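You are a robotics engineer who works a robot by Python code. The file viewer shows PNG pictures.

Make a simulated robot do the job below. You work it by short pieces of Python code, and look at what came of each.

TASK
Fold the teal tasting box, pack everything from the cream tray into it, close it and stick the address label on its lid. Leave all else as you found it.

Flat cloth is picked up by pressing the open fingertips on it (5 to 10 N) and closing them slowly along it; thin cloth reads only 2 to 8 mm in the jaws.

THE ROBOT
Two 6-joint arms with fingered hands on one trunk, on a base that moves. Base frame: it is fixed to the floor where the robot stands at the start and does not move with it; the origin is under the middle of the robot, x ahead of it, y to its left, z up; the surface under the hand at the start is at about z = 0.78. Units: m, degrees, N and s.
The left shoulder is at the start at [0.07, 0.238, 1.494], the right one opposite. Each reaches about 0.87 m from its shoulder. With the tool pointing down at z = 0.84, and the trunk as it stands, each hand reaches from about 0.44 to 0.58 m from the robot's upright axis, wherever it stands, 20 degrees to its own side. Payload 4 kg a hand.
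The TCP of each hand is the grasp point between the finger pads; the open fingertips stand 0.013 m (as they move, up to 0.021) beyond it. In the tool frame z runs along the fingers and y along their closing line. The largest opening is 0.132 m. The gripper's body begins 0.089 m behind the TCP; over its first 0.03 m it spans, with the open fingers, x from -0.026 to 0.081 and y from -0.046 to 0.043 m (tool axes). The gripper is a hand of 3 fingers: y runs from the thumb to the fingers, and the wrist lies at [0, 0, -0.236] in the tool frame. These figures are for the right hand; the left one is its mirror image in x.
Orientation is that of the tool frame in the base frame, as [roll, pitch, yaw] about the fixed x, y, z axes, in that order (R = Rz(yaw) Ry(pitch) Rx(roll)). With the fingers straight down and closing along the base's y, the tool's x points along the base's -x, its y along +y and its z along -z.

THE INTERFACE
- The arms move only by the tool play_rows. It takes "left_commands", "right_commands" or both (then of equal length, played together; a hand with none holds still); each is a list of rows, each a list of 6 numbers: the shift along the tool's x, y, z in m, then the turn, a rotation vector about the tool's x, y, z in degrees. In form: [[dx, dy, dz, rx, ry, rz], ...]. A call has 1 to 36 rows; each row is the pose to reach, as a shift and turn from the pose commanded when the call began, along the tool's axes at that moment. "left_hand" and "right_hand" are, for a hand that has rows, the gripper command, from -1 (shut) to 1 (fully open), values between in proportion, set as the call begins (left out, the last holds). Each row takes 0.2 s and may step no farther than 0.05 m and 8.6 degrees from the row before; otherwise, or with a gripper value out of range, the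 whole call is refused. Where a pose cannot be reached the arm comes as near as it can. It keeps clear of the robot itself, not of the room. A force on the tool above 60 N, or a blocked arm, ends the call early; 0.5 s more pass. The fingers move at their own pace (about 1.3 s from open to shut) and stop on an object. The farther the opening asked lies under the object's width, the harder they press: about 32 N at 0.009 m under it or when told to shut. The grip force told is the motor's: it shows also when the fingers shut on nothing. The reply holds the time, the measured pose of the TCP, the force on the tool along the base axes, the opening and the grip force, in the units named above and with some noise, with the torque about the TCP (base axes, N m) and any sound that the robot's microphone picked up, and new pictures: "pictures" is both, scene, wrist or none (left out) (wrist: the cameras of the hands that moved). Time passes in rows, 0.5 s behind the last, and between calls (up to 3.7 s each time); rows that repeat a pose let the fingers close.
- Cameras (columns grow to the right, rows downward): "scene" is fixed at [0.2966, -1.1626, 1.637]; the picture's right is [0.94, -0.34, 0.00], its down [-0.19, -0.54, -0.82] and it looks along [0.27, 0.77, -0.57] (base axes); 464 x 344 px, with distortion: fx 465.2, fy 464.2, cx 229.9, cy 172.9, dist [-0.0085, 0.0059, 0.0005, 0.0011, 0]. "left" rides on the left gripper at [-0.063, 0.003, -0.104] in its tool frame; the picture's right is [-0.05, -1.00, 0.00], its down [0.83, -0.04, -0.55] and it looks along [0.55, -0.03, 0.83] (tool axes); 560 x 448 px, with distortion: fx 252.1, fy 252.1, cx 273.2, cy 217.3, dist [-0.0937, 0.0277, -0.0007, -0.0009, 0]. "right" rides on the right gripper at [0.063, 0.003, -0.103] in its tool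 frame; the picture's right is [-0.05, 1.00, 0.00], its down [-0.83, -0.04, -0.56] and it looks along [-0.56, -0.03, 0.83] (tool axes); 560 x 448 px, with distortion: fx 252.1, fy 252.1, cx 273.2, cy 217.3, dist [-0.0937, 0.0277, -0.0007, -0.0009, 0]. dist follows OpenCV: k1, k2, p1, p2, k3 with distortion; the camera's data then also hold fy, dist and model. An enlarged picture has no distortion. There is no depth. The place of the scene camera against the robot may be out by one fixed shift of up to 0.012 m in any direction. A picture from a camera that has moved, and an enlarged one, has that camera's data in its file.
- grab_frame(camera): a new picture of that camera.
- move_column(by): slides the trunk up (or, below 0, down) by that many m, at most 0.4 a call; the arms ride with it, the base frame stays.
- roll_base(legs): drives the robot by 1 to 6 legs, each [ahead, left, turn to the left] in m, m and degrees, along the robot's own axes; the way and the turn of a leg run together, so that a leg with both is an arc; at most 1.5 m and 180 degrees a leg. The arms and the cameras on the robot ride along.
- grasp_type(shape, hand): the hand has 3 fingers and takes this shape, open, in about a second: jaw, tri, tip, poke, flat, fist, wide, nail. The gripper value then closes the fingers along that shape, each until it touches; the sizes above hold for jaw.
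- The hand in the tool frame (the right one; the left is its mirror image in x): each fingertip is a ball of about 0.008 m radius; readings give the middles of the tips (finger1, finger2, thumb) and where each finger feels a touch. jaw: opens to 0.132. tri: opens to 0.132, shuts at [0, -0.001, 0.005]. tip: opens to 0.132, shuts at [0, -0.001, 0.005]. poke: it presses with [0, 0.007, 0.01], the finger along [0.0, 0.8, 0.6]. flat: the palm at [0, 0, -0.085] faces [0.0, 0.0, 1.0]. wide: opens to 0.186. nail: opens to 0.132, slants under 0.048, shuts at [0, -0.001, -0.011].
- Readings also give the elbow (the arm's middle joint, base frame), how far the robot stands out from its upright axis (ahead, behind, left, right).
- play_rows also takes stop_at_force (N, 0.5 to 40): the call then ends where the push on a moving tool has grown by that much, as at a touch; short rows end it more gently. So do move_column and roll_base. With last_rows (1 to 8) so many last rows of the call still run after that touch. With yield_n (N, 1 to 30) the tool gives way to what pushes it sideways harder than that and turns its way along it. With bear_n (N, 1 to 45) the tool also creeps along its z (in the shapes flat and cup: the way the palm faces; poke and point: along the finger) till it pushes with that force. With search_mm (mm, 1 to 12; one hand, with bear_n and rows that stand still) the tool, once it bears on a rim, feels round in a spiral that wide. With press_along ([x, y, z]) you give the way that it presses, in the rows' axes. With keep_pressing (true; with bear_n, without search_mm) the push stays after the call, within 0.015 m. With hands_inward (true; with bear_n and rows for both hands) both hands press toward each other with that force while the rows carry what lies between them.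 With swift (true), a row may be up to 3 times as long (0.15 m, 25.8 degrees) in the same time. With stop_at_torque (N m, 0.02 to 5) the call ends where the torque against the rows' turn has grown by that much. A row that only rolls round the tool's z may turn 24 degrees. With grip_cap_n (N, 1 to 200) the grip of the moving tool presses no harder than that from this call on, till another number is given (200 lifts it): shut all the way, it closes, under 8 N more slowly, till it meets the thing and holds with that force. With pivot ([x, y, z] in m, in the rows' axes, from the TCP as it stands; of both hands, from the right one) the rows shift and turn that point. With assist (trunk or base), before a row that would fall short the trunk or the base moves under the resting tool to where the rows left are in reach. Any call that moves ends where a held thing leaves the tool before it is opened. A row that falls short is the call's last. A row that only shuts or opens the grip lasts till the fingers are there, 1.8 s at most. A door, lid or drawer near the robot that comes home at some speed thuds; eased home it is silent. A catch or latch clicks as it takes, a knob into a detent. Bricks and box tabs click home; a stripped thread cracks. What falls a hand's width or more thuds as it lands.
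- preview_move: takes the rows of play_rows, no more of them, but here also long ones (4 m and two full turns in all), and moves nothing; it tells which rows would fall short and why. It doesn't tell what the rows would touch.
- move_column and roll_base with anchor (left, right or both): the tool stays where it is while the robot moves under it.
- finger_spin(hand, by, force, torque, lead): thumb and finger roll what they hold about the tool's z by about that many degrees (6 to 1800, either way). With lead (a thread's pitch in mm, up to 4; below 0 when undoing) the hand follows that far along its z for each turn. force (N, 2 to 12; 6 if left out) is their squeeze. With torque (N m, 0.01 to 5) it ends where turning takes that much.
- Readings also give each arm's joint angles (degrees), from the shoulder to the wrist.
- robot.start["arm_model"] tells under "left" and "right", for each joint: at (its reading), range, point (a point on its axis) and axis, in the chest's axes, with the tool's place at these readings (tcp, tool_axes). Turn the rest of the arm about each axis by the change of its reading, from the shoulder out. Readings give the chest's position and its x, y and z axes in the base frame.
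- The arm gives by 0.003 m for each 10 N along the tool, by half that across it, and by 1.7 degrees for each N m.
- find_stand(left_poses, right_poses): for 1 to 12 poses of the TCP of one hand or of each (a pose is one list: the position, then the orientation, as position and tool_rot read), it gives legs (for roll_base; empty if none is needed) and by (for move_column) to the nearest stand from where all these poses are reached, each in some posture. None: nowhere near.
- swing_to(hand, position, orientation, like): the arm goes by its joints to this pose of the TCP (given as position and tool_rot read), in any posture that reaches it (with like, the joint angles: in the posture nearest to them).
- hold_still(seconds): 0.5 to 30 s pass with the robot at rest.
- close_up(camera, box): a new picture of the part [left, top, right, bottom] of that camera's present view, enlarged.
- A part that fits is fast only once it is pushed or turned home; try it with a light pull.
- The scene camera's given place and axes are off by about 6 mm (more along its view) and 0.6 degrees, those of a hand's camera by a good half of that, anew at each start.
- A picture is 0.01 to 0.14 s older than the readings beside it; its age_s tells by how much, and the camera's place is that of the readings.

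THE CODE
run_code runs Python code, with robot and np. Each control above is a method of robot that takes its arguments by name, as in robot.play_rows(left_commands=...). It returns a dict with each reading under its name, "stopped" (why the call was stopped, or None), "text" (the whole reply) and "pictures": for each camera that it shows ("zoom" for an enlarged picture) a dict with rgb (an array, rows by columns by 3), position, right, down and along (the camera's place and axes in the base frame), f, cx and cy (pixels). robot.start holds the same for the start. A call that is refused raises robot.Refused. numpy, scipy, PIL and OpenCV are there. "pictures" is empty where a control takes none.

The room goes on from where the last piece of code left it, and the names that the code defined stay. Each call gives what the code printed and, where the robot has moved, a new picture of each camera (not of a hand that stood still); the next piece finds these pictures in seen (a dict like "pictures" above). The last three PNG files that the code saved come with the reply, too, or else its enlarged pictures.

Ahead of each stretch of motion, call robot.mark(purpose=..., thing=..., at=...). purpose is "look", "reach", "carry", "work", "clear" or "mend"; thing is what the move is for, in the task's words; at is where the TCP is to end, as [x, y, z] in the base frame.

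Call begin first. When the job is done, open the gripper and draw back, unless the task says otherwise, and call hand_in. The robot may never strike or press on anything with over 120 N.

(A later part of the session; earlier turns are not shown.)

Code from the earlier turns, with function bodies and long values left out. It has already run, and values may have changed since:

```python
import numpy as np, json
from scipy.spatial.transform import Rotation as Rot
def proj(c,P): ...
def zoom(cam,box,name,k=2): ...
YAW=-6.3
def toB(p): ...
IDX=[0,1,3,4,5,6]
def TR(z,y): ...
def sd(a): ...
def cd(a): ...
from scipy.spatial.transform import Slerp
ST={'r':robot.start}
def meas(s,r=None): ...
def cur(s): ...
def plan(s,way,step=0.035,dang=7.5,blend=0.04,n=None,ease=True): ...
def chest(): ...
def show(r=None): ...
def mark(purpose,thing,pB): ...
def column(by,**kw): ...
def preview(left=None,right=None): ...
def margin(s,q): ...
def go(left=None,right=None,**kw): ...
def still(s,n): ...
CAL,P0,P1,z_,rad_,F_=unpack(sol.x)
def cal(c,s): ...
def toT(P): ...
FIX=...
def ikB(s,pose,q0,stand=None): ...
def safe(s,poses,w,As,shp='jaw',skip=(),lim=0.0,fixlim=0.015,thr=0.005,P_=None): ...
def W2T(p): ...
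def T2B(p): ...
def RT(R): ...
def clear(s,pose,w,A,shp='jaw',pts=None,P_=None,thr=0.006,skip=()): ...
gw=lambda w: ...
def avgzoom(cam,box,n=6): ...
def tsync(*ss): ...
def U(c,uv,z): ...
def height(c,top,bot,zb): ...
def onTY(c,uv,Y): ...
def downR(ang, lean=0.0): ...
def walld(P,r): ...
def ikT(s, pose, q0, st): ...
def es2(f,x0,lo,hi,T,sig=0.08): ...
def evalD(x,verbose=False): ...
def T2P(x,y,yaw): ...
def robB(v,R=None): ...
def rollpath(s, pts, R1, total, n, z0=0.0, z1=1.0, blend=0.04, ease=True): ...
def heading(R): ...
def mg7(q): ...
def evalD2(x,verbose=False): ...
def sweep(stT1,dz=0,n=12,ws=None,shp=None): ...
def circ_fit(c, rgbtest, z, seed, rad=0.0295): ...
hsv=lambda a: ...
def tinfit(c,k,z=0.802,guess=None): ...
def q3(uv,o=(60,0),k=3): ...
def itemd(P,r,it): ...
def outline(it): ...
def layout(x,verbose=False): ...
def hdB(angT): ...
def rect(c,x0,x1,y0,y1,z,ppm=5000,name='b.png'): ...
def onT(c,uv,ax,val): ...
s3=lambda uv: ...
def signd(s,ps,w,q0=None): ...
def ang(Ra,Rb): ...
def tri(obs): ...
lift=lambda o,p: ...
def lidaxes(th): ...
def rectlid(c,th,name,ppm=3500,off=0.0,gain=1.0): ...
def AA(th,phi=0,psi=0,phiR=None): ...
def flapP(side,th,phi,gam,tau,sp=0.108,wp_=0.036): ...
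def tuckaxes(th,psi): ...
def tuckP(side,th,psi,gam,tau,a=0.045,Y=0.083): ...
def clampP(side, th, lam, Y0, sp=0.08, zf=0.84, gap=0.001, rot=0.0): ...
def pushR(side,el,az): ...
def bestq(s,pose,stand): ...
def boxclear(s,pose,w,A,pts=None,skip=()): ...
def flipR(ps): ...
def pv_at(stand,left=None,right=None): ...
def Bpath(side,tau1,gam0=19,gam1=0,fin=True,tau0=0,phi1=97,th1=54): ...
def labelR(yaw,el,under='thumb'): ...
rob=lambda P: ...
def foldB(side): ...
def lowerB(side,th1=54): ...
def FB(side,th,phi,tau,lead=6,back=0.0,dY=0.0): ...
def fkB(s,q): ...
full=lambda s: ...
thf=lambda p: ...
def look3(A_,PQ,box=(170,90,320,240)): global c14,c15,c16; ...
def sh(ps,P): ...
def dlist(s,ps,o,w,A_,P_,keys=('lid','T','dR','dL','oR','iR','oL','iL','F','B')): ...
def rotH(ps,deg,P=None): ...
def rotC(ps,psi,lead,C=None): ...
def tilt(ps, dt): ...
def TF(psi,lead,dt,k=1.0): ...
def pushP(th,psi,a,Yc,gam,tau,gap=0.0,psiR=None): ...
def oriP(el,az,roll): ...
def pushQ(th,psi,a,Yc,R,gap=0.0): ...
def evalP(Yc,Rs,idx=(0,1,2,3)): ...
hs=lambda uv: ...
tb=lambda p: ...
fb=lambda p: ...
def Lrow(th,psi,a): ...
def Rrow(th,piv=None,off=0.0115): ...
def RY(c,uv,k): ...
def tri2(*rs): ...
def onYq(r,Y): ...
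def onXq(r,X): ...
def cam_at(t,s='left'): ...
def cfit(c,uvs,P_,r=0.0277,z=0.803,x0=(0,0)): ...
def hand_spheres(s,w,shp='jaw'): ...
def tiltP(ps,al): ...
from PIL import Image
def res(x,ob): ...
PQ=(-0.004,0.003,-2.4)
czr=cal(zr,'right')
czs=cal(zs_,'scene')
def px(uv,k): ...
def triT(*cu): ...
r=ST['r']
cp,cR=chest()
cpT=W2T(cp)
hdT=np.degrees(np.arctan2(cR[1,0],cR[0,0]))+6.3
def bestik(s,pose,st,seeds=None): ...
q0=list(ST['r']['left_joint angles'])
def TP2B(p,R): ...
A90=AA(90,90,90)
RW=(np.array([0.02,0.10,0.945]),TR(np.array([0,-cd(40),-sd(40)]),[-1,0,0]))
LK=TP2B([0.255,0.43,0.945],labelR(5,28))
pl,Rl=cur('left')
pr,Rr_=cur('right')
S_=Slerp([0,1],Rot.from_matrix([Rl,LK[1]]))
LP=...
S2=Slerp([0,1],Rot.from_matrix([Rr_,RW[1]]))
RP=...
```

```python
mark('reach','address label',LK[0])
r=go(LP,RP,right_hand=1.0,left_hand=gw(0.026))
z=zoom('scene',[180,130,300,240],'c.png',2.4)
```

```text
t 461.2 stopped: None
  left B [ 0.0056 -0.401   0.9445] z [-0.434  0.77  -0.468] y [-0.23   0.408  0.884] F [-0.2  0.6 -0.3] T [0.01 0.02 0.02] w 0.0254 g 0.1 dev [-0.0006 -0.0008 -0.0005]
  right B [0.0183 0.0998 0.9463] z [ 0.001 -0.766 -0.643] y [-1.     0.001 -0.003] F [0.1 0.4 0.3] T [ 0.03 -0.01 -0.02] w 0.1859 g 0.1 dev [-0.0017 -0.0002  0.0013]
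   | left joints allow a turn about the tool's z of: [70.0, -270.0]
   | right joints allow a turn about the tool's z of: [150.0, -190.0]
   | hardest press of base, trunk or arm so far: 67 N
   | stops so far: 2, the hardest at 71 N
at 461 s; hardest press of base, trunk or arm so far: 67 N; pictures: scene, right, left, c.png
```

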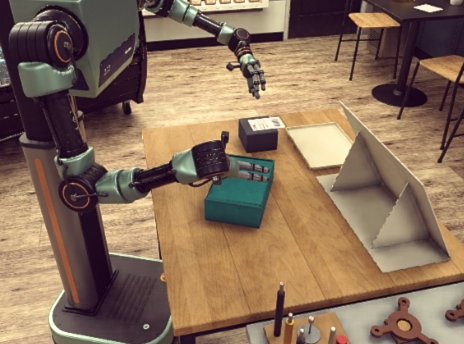

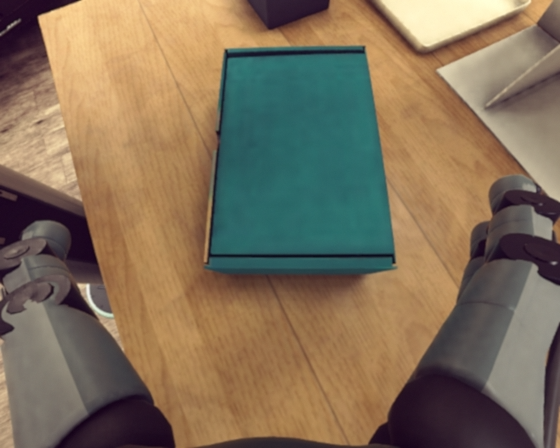

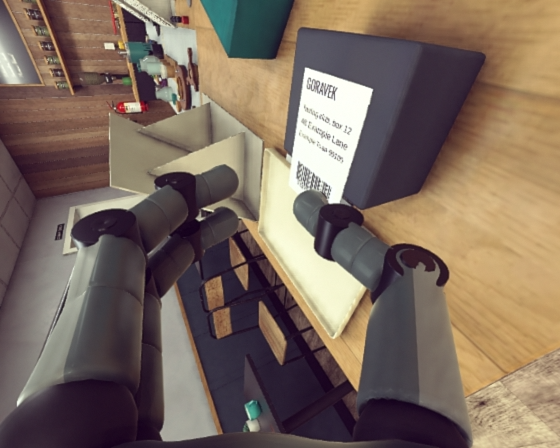

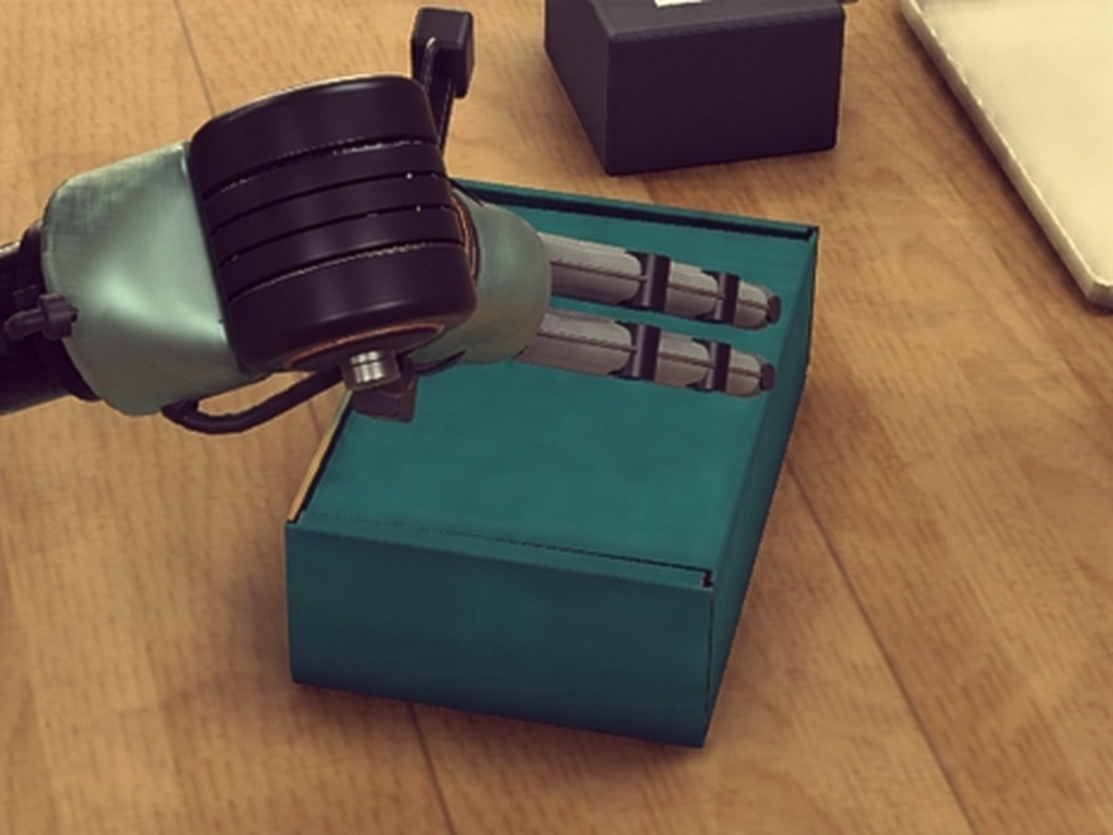

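```python
def sv(z,name,k=2):
    I=Image.fromarray(np.uint8(np.clip(z['rgb'],0,255))); I.resize((int(I.width*k),int(I.height*k)),Image.LANCZOS).save(name)
za=avgzoom('left',[290,60,384,135],5); sv(za,'a.png')
zb=avgzoom('left',[275,135,369,210],5); sv(zb,'b.png')
zc=avgzoom('left',[240,45,440,215],3); sv(zc,'c.png')
```

```text
at 461 s; hardest press of base, trunk or arm so far: 67 N; pictures: a.png, b.png, c.png
```

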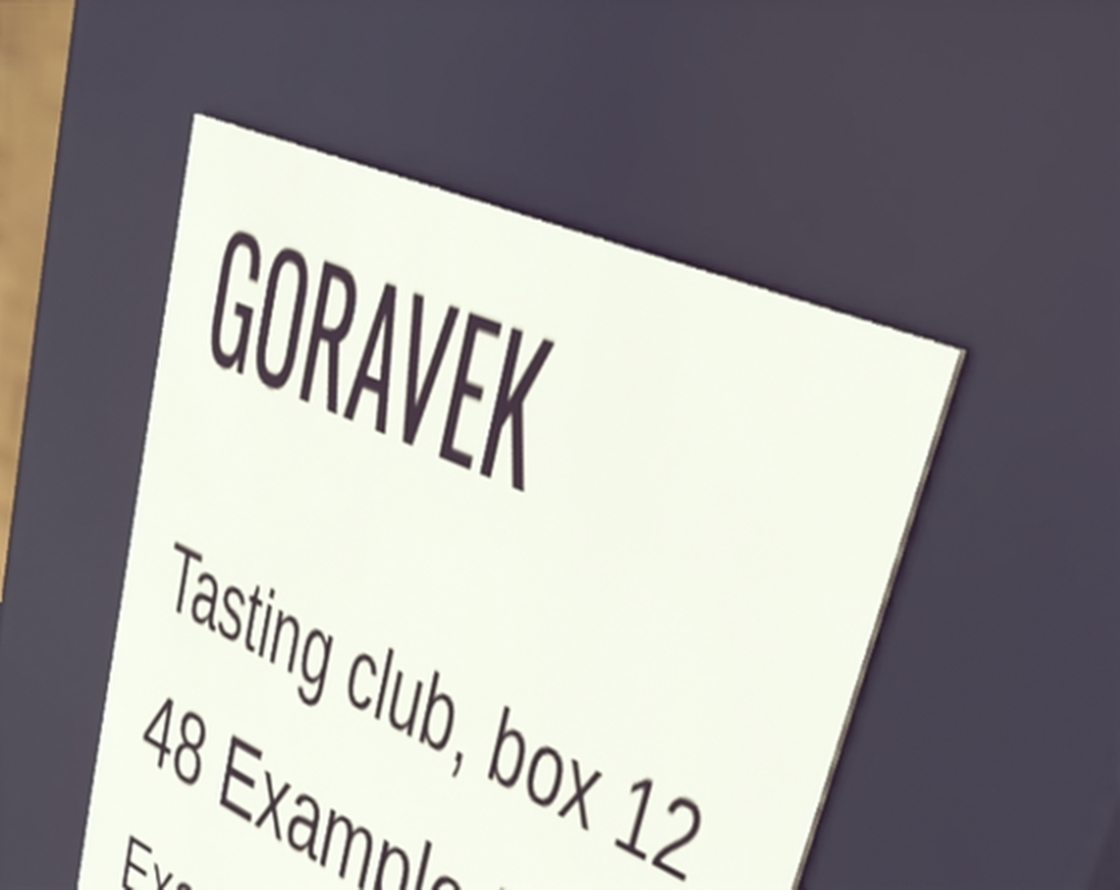

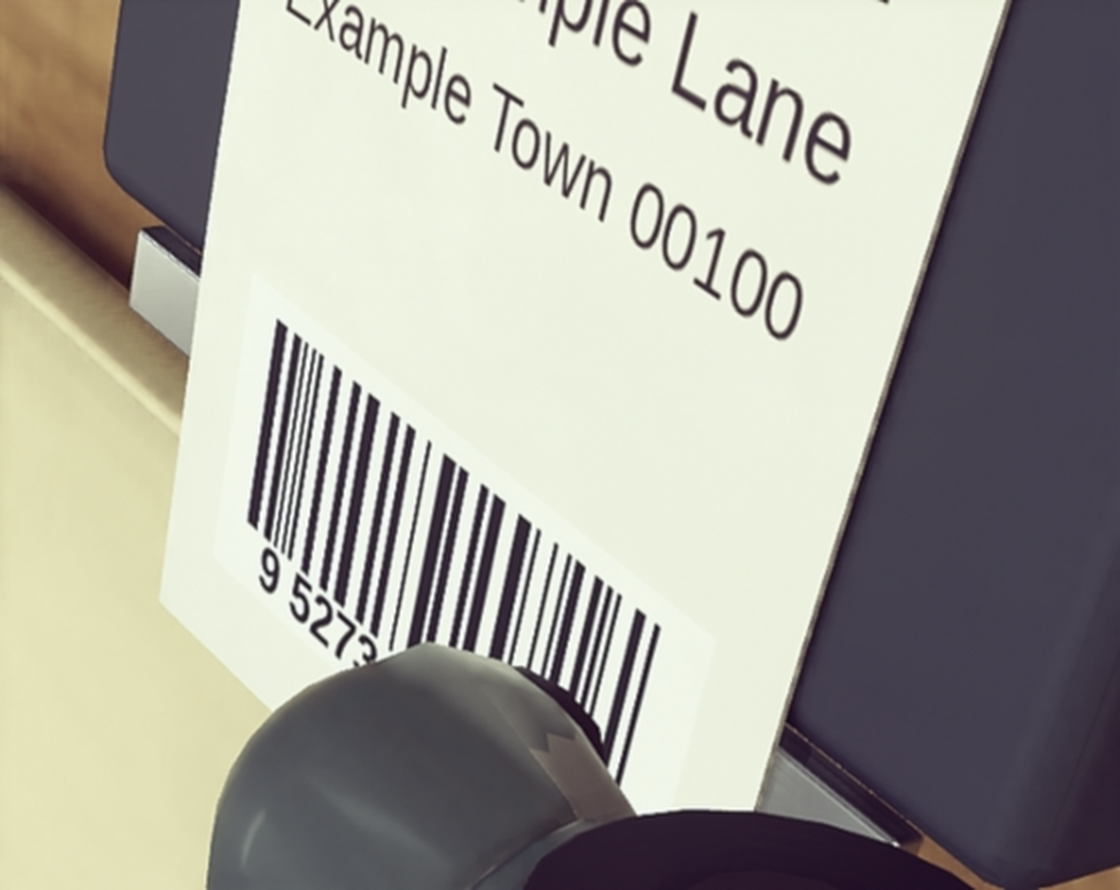

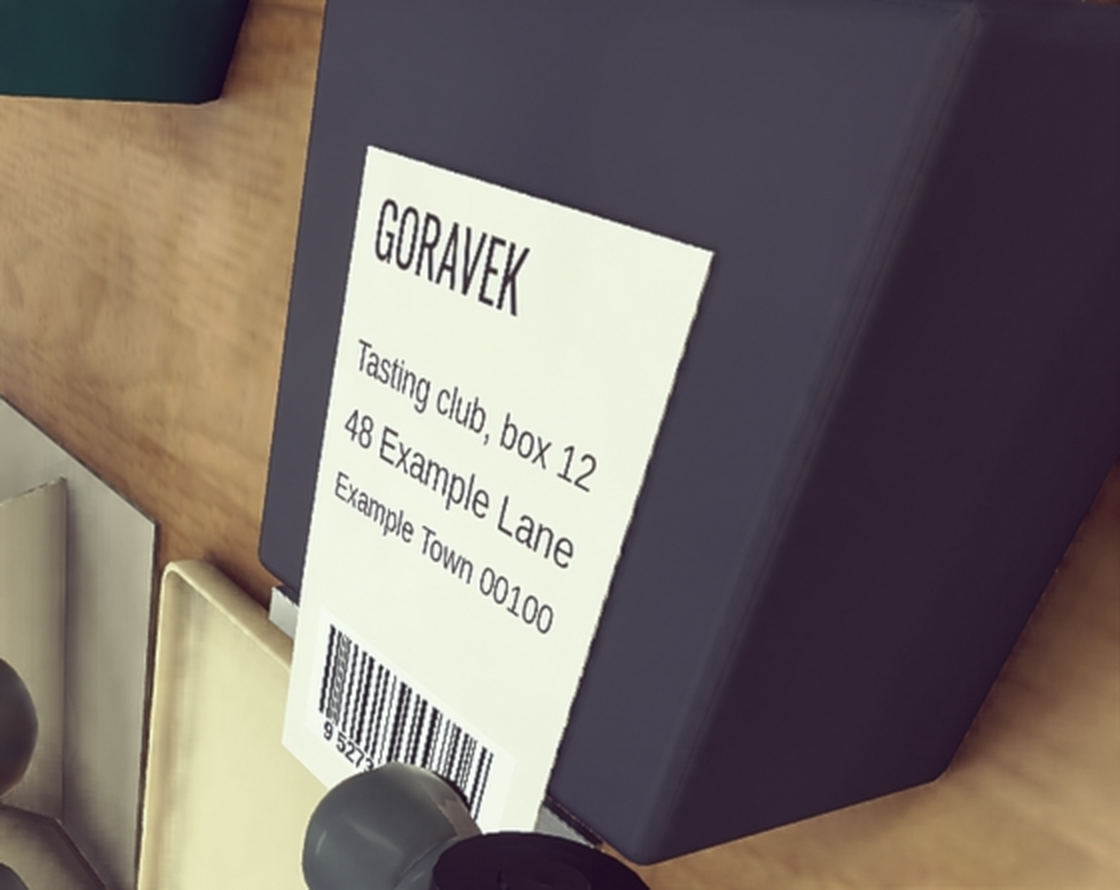

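```python
cza=cal(za,'left'); czb=cal(zb,'left')
print(W2T(cza['position']).round(4))
for z_ in (0.850,0.852,0.854,0.856):
    a=onT(cza,px((195,114),2),2,z_); b=onT(cza,px((963,350),2),2,z_); c_=onT(czb,px((161,599),2),2,z_); e_=onT(czb,px((129,302),2),2,z_-0.001); f_=onT(czb,px((757,808),2),2,z_); g_=onT(czb,px((780,748),2),2,z_-0.001)
    print(z_,a[:2].round(4),b[:2].round(4),c_[:2].round(4),'W %.4f L %.4f'%(np.linalg.norm(a-b),np.linalg.norm(a-c_)),'bar',e_[:2].round(4),'edge',f_[:2].round(4),g_[:2].round(4))
print(triT((cza,px((195,114),2)),(czs,px((429,469),2.5))),triT((cza,px((963,350),2)),(czs,px((341,309),2.5))),triT((czb,px((161,599),2)),(czs,px((911,415),2.5))))
print(triT((cza,px((195,114),2)),(czr,px((413,110),2))),triT((cza,px((963,350),2)),(czr,px((241,60),2))),triT((czb,px((161,599),2)),(czr,px((1003,22),2))))
```

```text
[0.1862 0.5129 0.9916]
0.85 [0.2119 0.31  ] [0.2121 0.3898] [0.3299 0.3107] W 0.0799 L 0.1179 bar [0.3053 0.2969] edge [0.3026 0.3895] [0.2978 0.3891]
0.852 [0.2115 0.3128] [0.2117 0.3916] [0.3278 0.3136] W 0.0787 L 0.1163 bar [0.3036 0.2999] edge [0.3009 0.3913] [0.2963 0.3908]
0.854 [0.2112 0.3157] [0.2113 0.3933] [0.3258 0.3164] W 0.0776 L 0.1146 bar [0.302 0.303] edge [0.2993 0.393 ] [0.2947 0.3925]
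0.856 [0.2108 0.3186] [0.211 0.395] [0.3238 0.3193] W 0.0765 L 0.1129 bar [0.3003 0.306 ] edge [0.2976 0.3948] [0.2931 0.3943]
(array([0.2103, 0.3198, 0.8567]), [np.float64(0.4), np.float64(0.4)]) (array([0.2103, 0.3961, 0.8571]), [np.float64(0.4), np.float64(0.4)]) (array([0.3237, 0.3194, 0.8562]), [np.float64(0.1), np.float64(0.1)])
(array([0.2085, 0.3192, 0.8543]), [np.float64(2.9), np.float64(2.9)]) (array([0.2087, 0.3949, 0.8537]), [np.float64(2.8), np.float64(2.8)]) (array([0.3223, 0.3202, 0.8541]), [np.float64(2.6), np.float64(2.6)])
at 461 s; hardest press of base, trunk or arm so far: 67 N; pictures: none, as the robot has not moved
```

```python
RLB=labelR(0,3)
GL=TP2B([0.3095,0.383,0.855],RLB); GL0=TP2B([0.3115,0.421,0.857],RLB)
cp,cR=chest(); stB=(toB(cp)[0],toB(cp)[1],np.degrees(np.arctan2(cR[1,0],cR[0,0]))-YAW,cp[2]-0.055)
q=ST['r']['left_joint angles']
FIX['disp']=([0.184,0.300,0.78],[0.2935,0.418,0.8545]); FIX['bar']=([0.2935,0.303,0.8515],[0.3015,0.408,0.854])
for nm,ps_,w_ in (('rideL',(LK[0]-[0,0,0.055],LK[1]),0.026),('via',TP2B([0.295,0.445,0.878],labelR(2,14)),0.026),('pre',GL0,0.026),('grip',GL,0.026),('shut',GL,0.001)):
    q,e,pt=ikB('left',ps_,q,stB); print(nm,'e%.4f'%e,round(margin('left',q),1),q[IDX].round(),clear('left',ps_,w_,None,'jaw',pt,None,0.018))
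pr,Rr_=cur('right'); print(clear('right',(pr-[0,0,0.055],Rr_),0.186,A90,'jaw',None,PQ,0.04))
```

```text
rideL e0.0000 22.7 [ -22.   69.   86.  141.  -57. -101.] {'thtip-disp': 14.5}
via e0.0000 28.8 [   5.   50.   55.  129.  -86. -107.] {}
pre e0.0006 8.8 [  34.   38.   11.  113. -106. -125.] {'fctip-disp': 15.5, 'thtip-disp': 9.0, 'th0-disp': 12.8, 'fctip-bar': 16.2, 'thtip-bar': 12.9}
grip e0.0000 18.1 [  22.   37.   33.  121.  -97. -116.] {'thK-table': 16.4, 'fctip-disp': 13.1, 'thtip-disp': 7.0, 'th0-disp': 7.2, 'th1-disp': 5.5, 'th2-disp': 12.4, 'thK-disp': 6.3, 'fctip-bar': 13.2, 'thtip-bar': 11.3, 'th0-bar': 13.8, 'th1-bar': 14.3}
shut e0.0000 18.1 [  22.   37.   33.  121.  -97. -116.] {'fctip-disp': 1.1, 'fc0-disp': 7.5, 'fc1-disp': 12.2, 'thtip-disp': 7.0, 'th0-disp': 7.2, 'th1-disp': 5.5, 'th2-disp': 12.2, 'thK-disp': 6.1, 'fctip-bar': 0.7, 'fc0-bar': 7.5, 'fc1-bar': 12.3, 'fatip-bar': 13.5, 'fa0-bar': 17.2, 'thtip-bar': 1.1, 'th0-bar': 3.7, 'th1-bar': 4.7}
{'fatip-B': 23.7, 'fa0-B': 30.1, 'fa1-B': 36.2, 'fatip-lid': 24.0, 'fa0-lid': 31.3, 'fa1-lid': 37.4, 'fatip-eBL': 26.9, 'fa0-eBL': 32.8, 'fa1-eBL': 37.8, 'fatip-oL': 24.4, 'fa0-oL': 29.5, 'fa1-oL': 34.3, 'fatip-iL': 24.4, 'fa0-iL': 30.2, 'fa1-iL': 35.7, 'fatip-dL': 24.0, 'fa0-dL': 31.3, 'fa1-dL': 37.4}
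at 461 s; hardest press of base, trunk or arm so far: 67 N; pictures: none, as the robot has not moved
```

```python
mark('reach','address label',GL0[0])
print(clear('left',(LK[0]-[0,0,0.07],LK[1]),0.026,None,'jaw',None,None,0.02))
r=column(-0.07,anchor='right'); show(r); tsync()
LP=plan('left',[TP2B([0.296,0.443,0.866],labelR(2,12)),GL0],step=0.025,dang=6,blend=0.02)
print(len(LP),safe('left',LP,0.026,None,fixlim=0.006))
```

```text
{'thtip-disp': 9.8}
t 463.0 stopped: None
  left B [ 0.006  -0.3995  0.8751] z [-0.435  0.77  -0.468] y [-0.228  0.408  0.884] F [-0.4  0.7 -0.1] T [-0.03 -0.01  0.04] w 0.0254 g 0.0 dev [0. 0. 0.]
  right B [0.0184 0.0994 0.9468] z [ 0.001 -0.766 -0.643] y [-1.     0.001 -0.003] F [-0.6 -0.5  0.3] T [ 0.04  0.   -0.05] w 0.1859 g 0.1 dev [0. 0. 0.]
   | hardest press of base, trunk or arm so far: 67 N
   | stops so far: 2, the hardest at 71 N
left rows 6 min margin 13.3 err 0.0000 jump 13 end q [  25.   40.   28.  121. -102. -116.]
6 True
at 463 s; hardest press of base, trunk or arm so far: 67 N; pictures: scene, left
```

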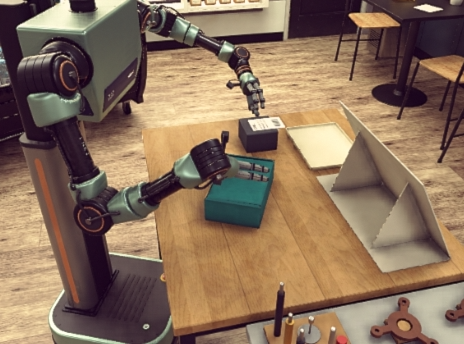

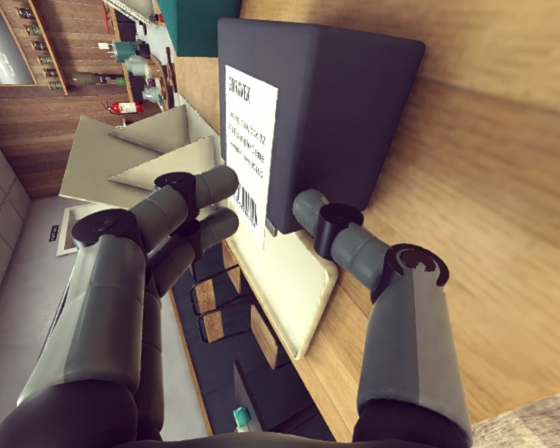

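```python
zd=avgzoom('left',[130,45,400,262],3); sv(zd,'a.png'); czd=cal(zd,'left')
r=go(LP,still('right',len(LP)),right_hand=-1.0)
ze=avgzoom('left',[200,120,360,248],3); sv(ze,'b.png'); cze=cal(ze,'left')
print(toT(cur('left')[0]).round(4),W2T(meas('left')[0]).round(4),r['left_fingertips'])
```

```text
t 465.4 stopped: None
  left B [-0.049  -0.4134  0.8557] z [-0.411  0.91  -0.052] y [-0.02   0.048  0.999] F [-0.4 -0.   0.4] T [-0.01  0.02  0.04] w 0.0254 g 0.1 dev [-0.      0.0018 -0.0013]
  right B [0.0179 0.1003 0.9466] z [ 0.001 -0.766 -0.643] y [-1.     0.001 -0.003] F [-1.1  0.1  0.1] T [ 0.   -0.02 -0.03] w 0.1254 g 0.2 dev [-0.0006 -0.0001  0.0004]
   | left joints allow a turn about the tool's z of: [50.0, -280.0]
   | right joints allow a turn about the tool's z of: [140.0, -200.0]
   | hardest press of base, trunk or arm so far: 67 N
   | stops so far: 2, the hardest at 71 N
[0.3115 0.421  0.857 ] [0.3108 0.4193 0.8557] [[-0.012, 0.0207, 0.0044], [0.0131, 0.0207, 0.0048], [0.0003, -0.0217, 0.0048]]
at 468 s; hardest press of base, trunk or arm so far: 67 N; pictures: scene, right, left, a.png, b.png
```

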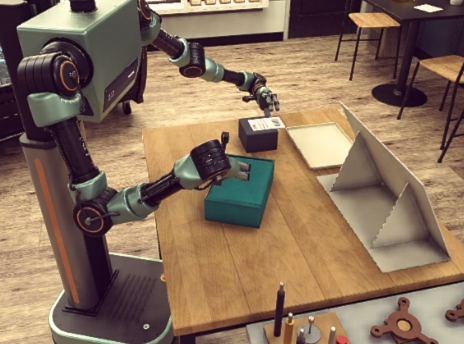

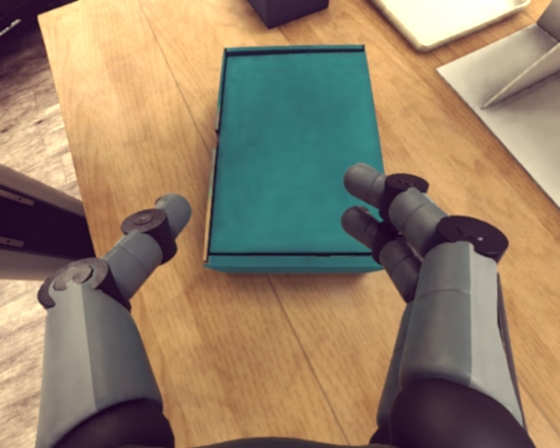

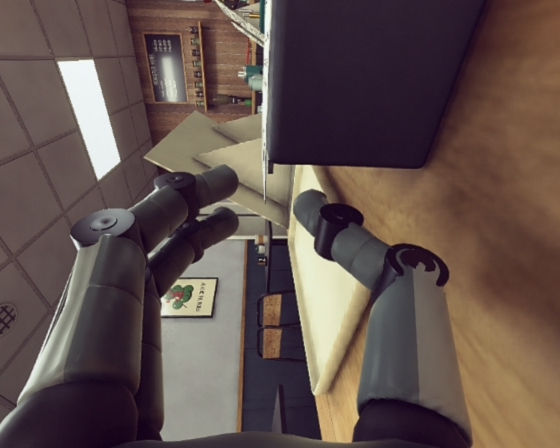

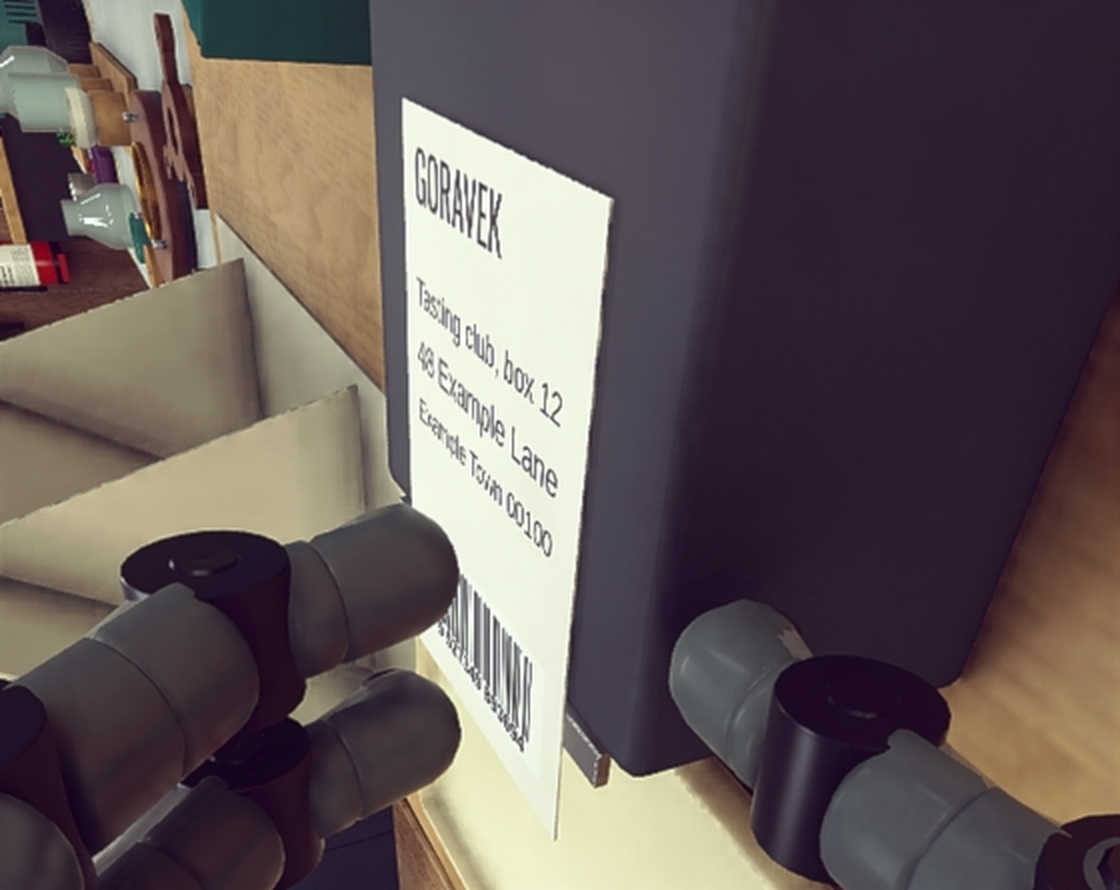

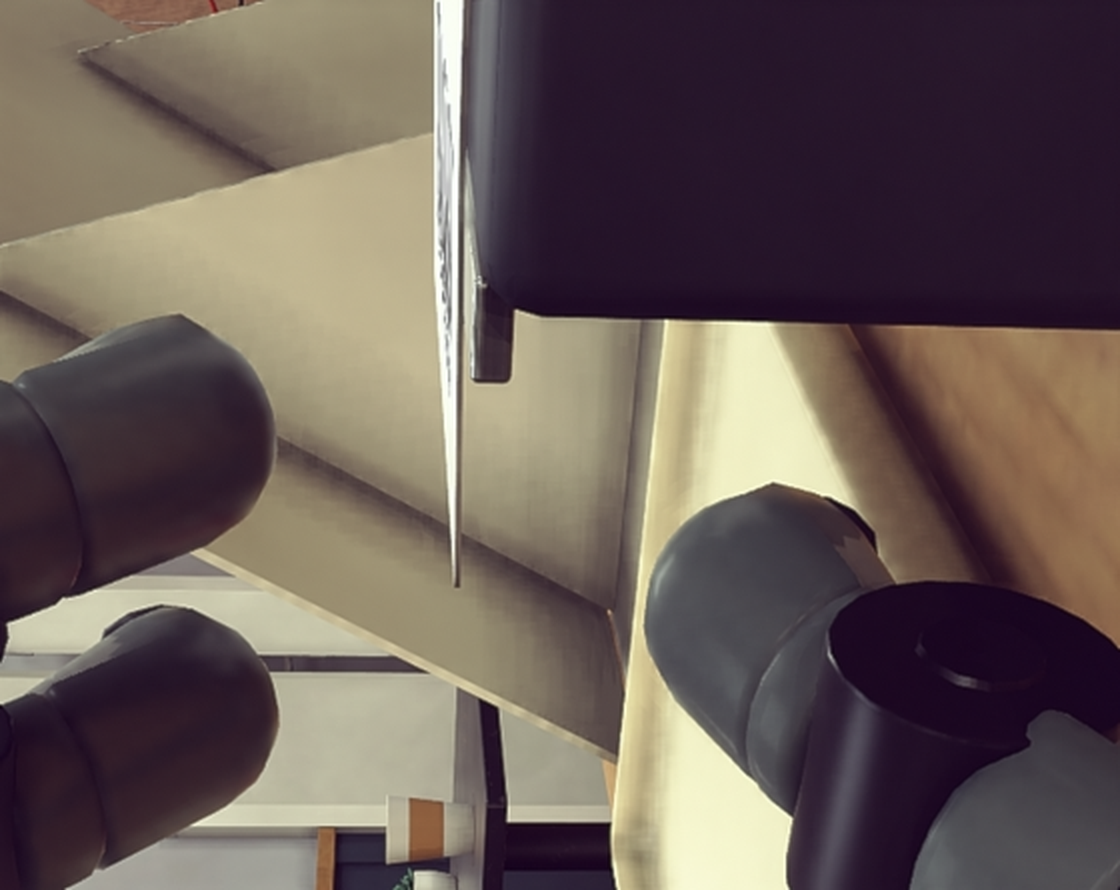

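```python
print('corner',triT((czd,px((556,839),2)),(cze,px((457,586),2))))
print('bar',triT((czd,px((596,786),2)),(cze,px((474,381),2))))
print('far corner',triT((czd,px((402,98),2)),(cza,px((195,114),2))),triT((czd,px((612,197),2)),(cza,px((963,350),2))))
for z_ in (0.854,0.855): print([onT(czd,px(u,2),2,z_).round(4) for u in ((402,98),(612,197),(556,839))],onT(czd,px((596,786),2),2,z_-0.0008).round(4))
print([onT(cze,px((457,586),2),1,y_).round(4) for y_ in (0.392,0.394,0.396)],[onT(cze,px((474,381),2),1,y_).round(4) for y_ in (0.404,0.406,0.408)])
pw,Rw=meas('left')
for t_ in ([-0.012,0.0207,0.005],[0.012,0.0207,0.005],[0,-0.0217,0.004]):
    P=pw+Rw@t_; print(W2T(P).round(4),((proj(cze,P)[0]+.5)*2-.5).round(),'r px',round(0.008/np.linalg.norm(P-cze['position'])*cze['f']*2))
```

```text
corner (array([0.3212, 0.398 , 0.855 ]), [np.float64(0.5), np.float64(0.5)])
bar (array([0.2979, 0.4093, 0.8548]), [np.float64(0.4), np.float64(0.4)])
far corner (array([0.2112, 0.3154, 0.8538]), [np.float64(0.0), np.float64(0.0)]) (array([0.2116, 0.392 , 0.8525]), [np.float64(0.0), np.float64(0.0)])
[array([0.2112, 0.316 , 0.854 ]), array([0.211 , 0.3946, 0.854 ]), array([0.3242, 0.3959, 0.854 ])] [0.3012 0.4066 0.8532]
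[array([0.2108, 0.3189, 0.855 ]), array([0.2106, 0.3963, 0.855 ]), array([0.3221, 0.3976, 0.855 ])] [0.2996 0.4081 0.8542]
[array([0.3243, 0.392 , 0.8544]), array([0.3231, 0.394 , 0.8545]), array([0.322 , 0.396 , 0.8546])] [array([0.3   , 0.404 , 0.8542]), array([0.2991, 0.406 , 0.8543]), array([0.2983, 0.408 , 0.8545])]
[0.2987 0.4133 0.8761] [152. 413.] r px 116
[0.3227 0.4133 0.8761] [173. 710.] r px 106
[0.3108 0.4165 0.8338] [764. 601.] r px 112
at 468 s; hardest press of base, trunk or arm so far: 67 N; pictures: none, as the robot has not moved
```

```python
tsync('left')
pm=toB(meas('left')[0]); pc,Rc=cur('left')
GL=TP2B([0.3077,0.384,0.8550],RLB)
dd=GL[0]-pm; print(dd.round(4),(pc-pm).round(4))
LP=[(pc+dd*t,Rc) for t in (0.25,0.65,0.92,1.0)]
mark('reach','address label',GL[0])
r=go(LP,None,left_hand=gw(0.010))
ze=avgzoom('left',[200,120,360,248],3); sv(ze,'b.png'); cze2=cal(ze,'left')
print(toT(cur('left')[0]).round(4),W2T(meas('left')[0]).round(4),r['left_fingertips'])
zf=avgzoom('scene',[240,95,317,152],4); sv(zf,'c.png',2.4)
```

```text
[-0.0118  0.0335 -0.0007] [-0.0002 -0.002   0.0017]
t 471.0 stopped: None
  left B [-0.0615 -0.3822  0.8561] z [-0.411  0.91  -0.052] y [-0.02   0.048  0.999] F [-1.   0.1  0.1] T [ 0.02 -0.03  0.  ] w 0.0093 g 0.1 dev [-0.0006 -0.0002 -0.0006]
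  right B [0.0196 0.1012 0.9465] z [ 0.001 -0.766 -0.643] y [-1.     0.001 -0.003] F [-0.4  1.  -0.2] T [-0.01 -0.01 -0.01] w 0.0003 g 19.7 dev [0.0011 0.0009 0.0003]
   | left joints allow a turn about the tool's z of: [60.0, -280.0]
   | hardest press of base, trunk or arm so far: 67 N
   | stops so far: 2, the hardest at 71 N
[0.3087 0.3858 0.8567] [0.3093 0.3857 0.8561] [[-0.0133, 0.0125, 0.0043], [0.0121, 0.0113, 0.0051], [-0.0003, -0.0133, 0.0044]]
at 471 s; hardest press of base, trunk or arm so far: 67 N; pictures: scene, right, left, b.png, c.png
```

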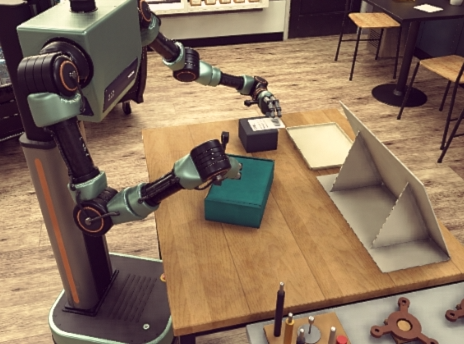

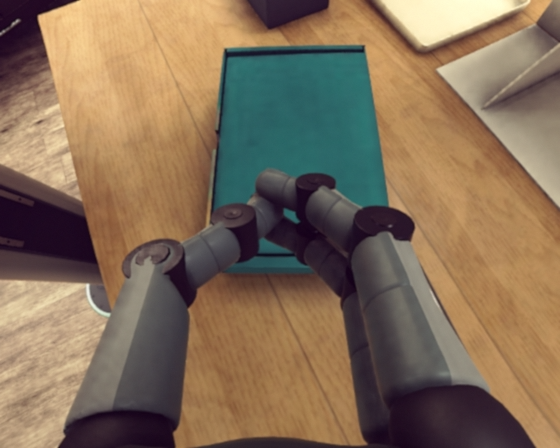

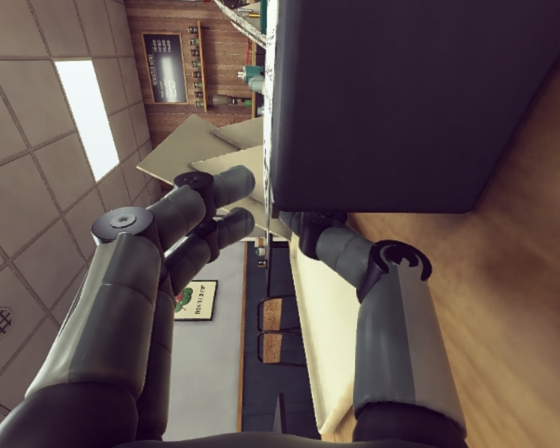

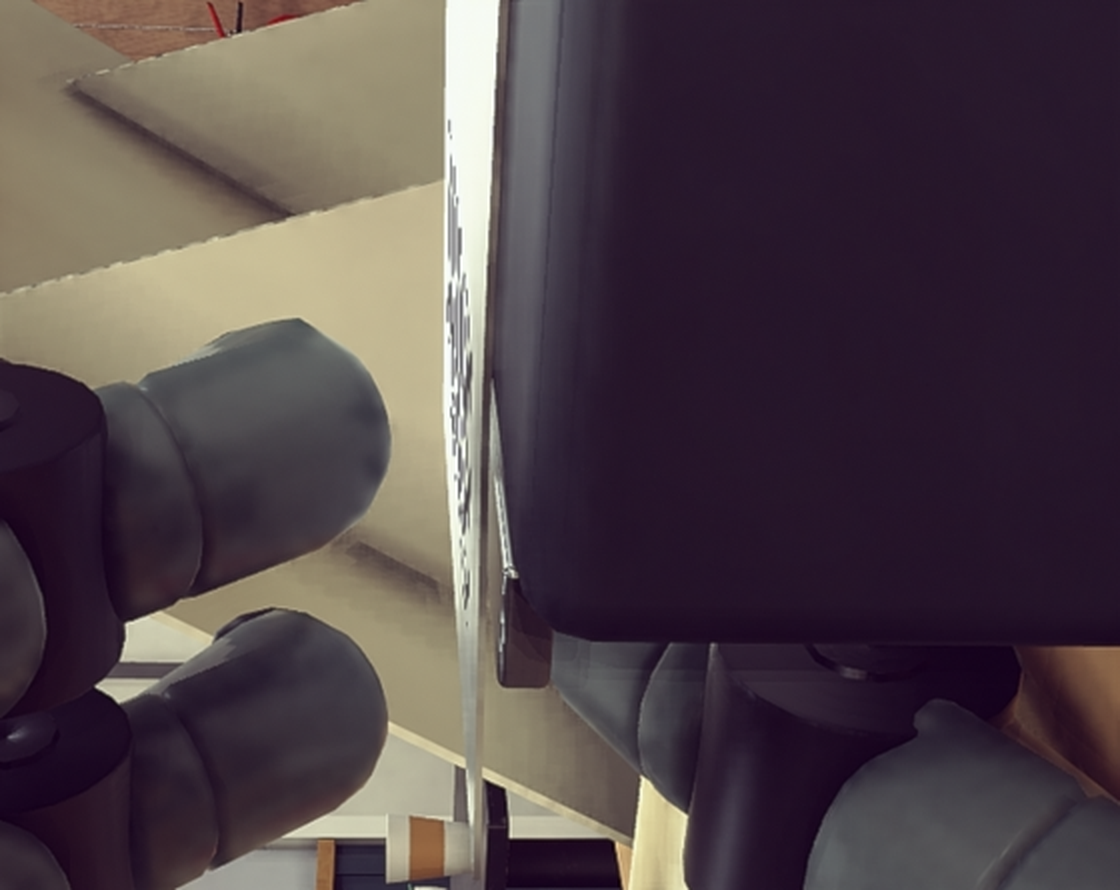

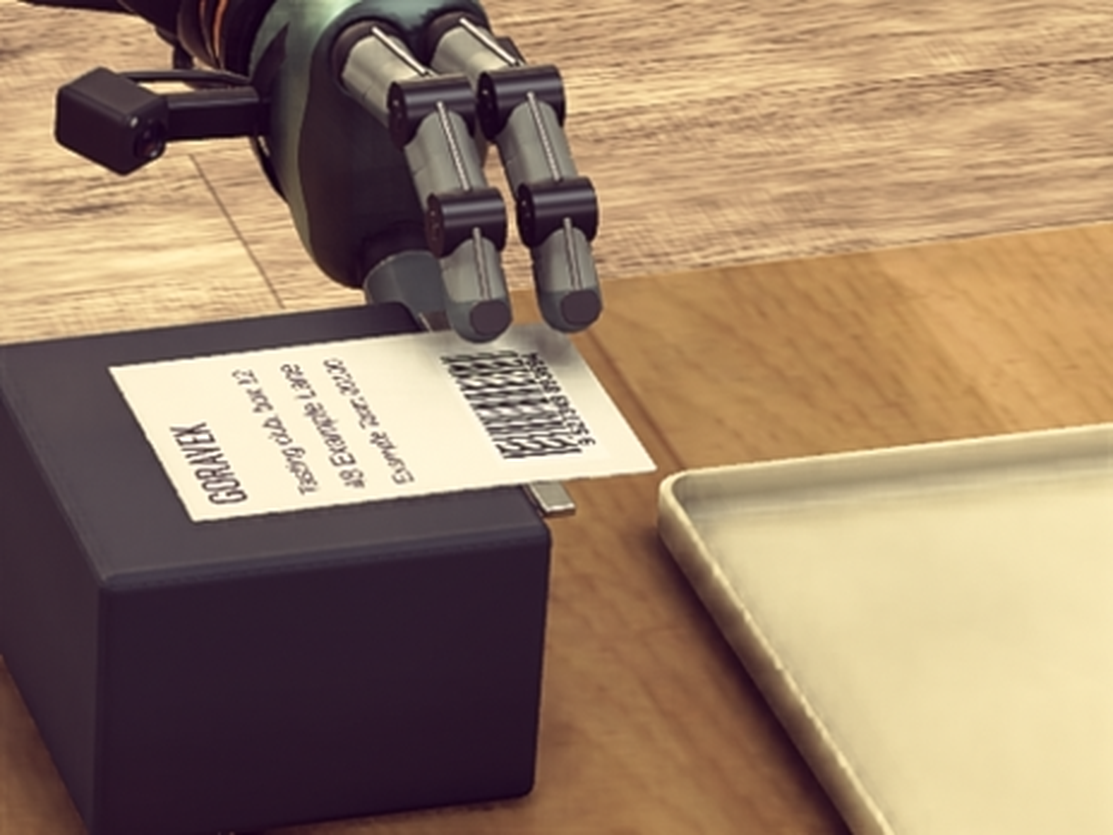

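```python
print('corner',triT((czd,px((556,839),2)),(cze,px((457,586),2)),(cze2,px((476,877),2))),triT((cze,px((457,586),2)),(cze2,px((476,877),2))))
print('bar',triT((czd,px((596,786),2)),(cze,px((474,381),2)),(cze2,px((500,686),2))),triT((cze,px((474,381),2)),(cze2,px((500,686),2))))
print([onT(cze2,px((476,877),2),1,y_).round(4) for y_ in (0.394,0.396,0.398)],[onT(cze2,px((500,686),2),1,y_).round(4) for y_ in (0.406,0.408,0.410)])
print(W2T(cze2['position']).round(4))
pw,Rw=meas('left')
for t_ in ([-0.012,0.0125,0.005],[0.012,0.0125,0.005],[0,-0.0135,0.004]):
    P=pw+Rw@t_; print(W2T(P).round(4),((proj(cze2,P)[0]+.5)*2-.5).round())
print([np.round(W2T(np.array(robot.grab_frame(camera='left')['left_position'])),4) for i in range(4)])
```

```text
corner (array([0.3215, 0.3971, 0.8545]), [np.float64(1.0), np.float64(0.2), np.float64(1.0)]) (array([0.323 , 0.3941, 0.8541]), [np.float64(0.4), np.float64(0.4)])
bar (array([0.2979, 0.4087, 0.8544]), [np.float64(0.8), np.float64(0.1), np.float64(0.9)]) (array([0.2992, 0.4057, 0.854 ]), [np.float64(0.4), np.float64(0.4)])
[array([0.3231, 0.394 , 0.8536]), array([0.3214, 0.396 , 0.8538]), array([0.3197, 0.398 , 0.8539])] [array([0.299 , 0.406 , 0.8536]), array([0.2976, 0.408 , 0.8538]), array([0.2963, 0.41  , 0.854 ])]
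[0.2454 0.4859 0.8601]
[0.2973 0.38   0.8683] [265. 449.]
[0.3213 0.38   0.8683] [274. 738.]
[0.3094 0.3824 0.8424] [634. 624.]
Traceback (most recent call last):
  File "code337", line 8, in <module>
    print([np.round(W2T(np.array(robot.grab_frame(camera='left')['left_position'])),4) for i in range(4)])
                                 ~~~~~~~~~~~~~~~~~~~~~~~~~~~~~~~^^^^^^^^^^^^^^^^^
KeyError: 'left_position'
at 471 s; hardest press of base, trunk or arm so far: 67 N; pictures: none, as the robot has not moved
```

```python
PS=np.array([W2T(cal(robot.grab_frame(camera='left')['pictures']['left'],'left')['position']) for i in range(8)])
print(PS.mean(0).round(4),PS.std(0).round(4)); print(W2T(cze['position']).round(4),W2T(czd['position']).round(4), CAL['left'])
for c_,us in ((cze,((167,422),(173,710),(758,605))),(cze2,((279,428),(282,713)))):
    y0=W2T(c_['position'])[1]-0.109
    print([onT(c_,px(u,2),1,y0).round(4) for u in us])
```

```text
[0.2454 0.4859 0.8601] [0. 0. 0.]
[0.2492 0.5193 0.8604] [0.1861 0.513  0.9219] [ 0.00504916 -0.00082279  0.00375738  0.12594791  0.03050246  0.281381  ]
[array([0.3008, 0.4103, 0.8755]), array([0.3248, 0.4103, 0.8766]), array([0.3148, 0.4103, 0.8326])]
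[array([0.2973, 0.3769, 0.8676]), array([0.3212, 0.3769, 0.8679])]
at 471 s; hardest press of base, trunk or arm so far: 67 N; pictures: none, as the robot has not moved
```

```python
pc,Rc=cur('left'); G1=(pc+RT(np.eye(3))@np.array([-0.003,0,-0.001]),Rc)
r=go([G1,G1],None,quiet=True)
c_=cal(robot.grab_frame(camera='left')['pictures']['left'],'left'); print(W2T(c_['position']).round(4))
r=go([G1]*4,None,left_hand=-1.0,grip_cap_n=6)
ze=avgzoom('left',[200,130,360,258],3); sv(ze,'b.png'); cze3=cal(ze,'left')
print(W2T(cze3['position']).round(4),r['left_fingertips'])
zf=avgzoom('scene',[240,95,317,152],4); sv(zf,'c.png',2.4)
```

```text
[0.2448 0.4854 0.8603]
t 472.9 stopped: None
  left B [-0.0589 -0.3793  0.8551] z [-0.411  0.91  -0.052] y [-0.018  0.049  0.999] F [-0.   1.4  3.3] T [ 0.04  0.03 -0.04] w 0.0 g 5.6 dev [-0.0007  0.0014 -0.0006]
  right B [0.0195 0.1016 0.9465] z [ 0.001 -0.766 -0.643] y [-1.     0.001 -0.003] F [ 0.7 -0.8  0.6] T [-0.02 -0.    0.  ] w 0.0003 g 19.7 dev [0.001  0.0013 0.0003]
   | left_mean force: [0.28, -0.36, 0.88]
   | left_touch: [[-0.0125, 0.0007, 0.0065], [0.0108, 0.0007, 0.0056], [-0.0002, -0.0013, 0.0035]]
   | right_mean force: [0.07, 0.11, -0.16]
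   | left joints allow a turn about the tool's z of: [60.0, -280.0]
   | hardest press of base, trunk or arm so far: 67 N
   | stops so far: 2, the hardest at 71 N
[0.2437 0.4834 0.8592] [[-0.0112, 0.0068, 0.0049], [0.0125, 0.0051, 0.0052], [-0.0002, -0.0082, 0.0032]]
at 473 s; hardest press of base, trunk or arm so far: 67 N; pictures: scene, left, b.png, c.png
```

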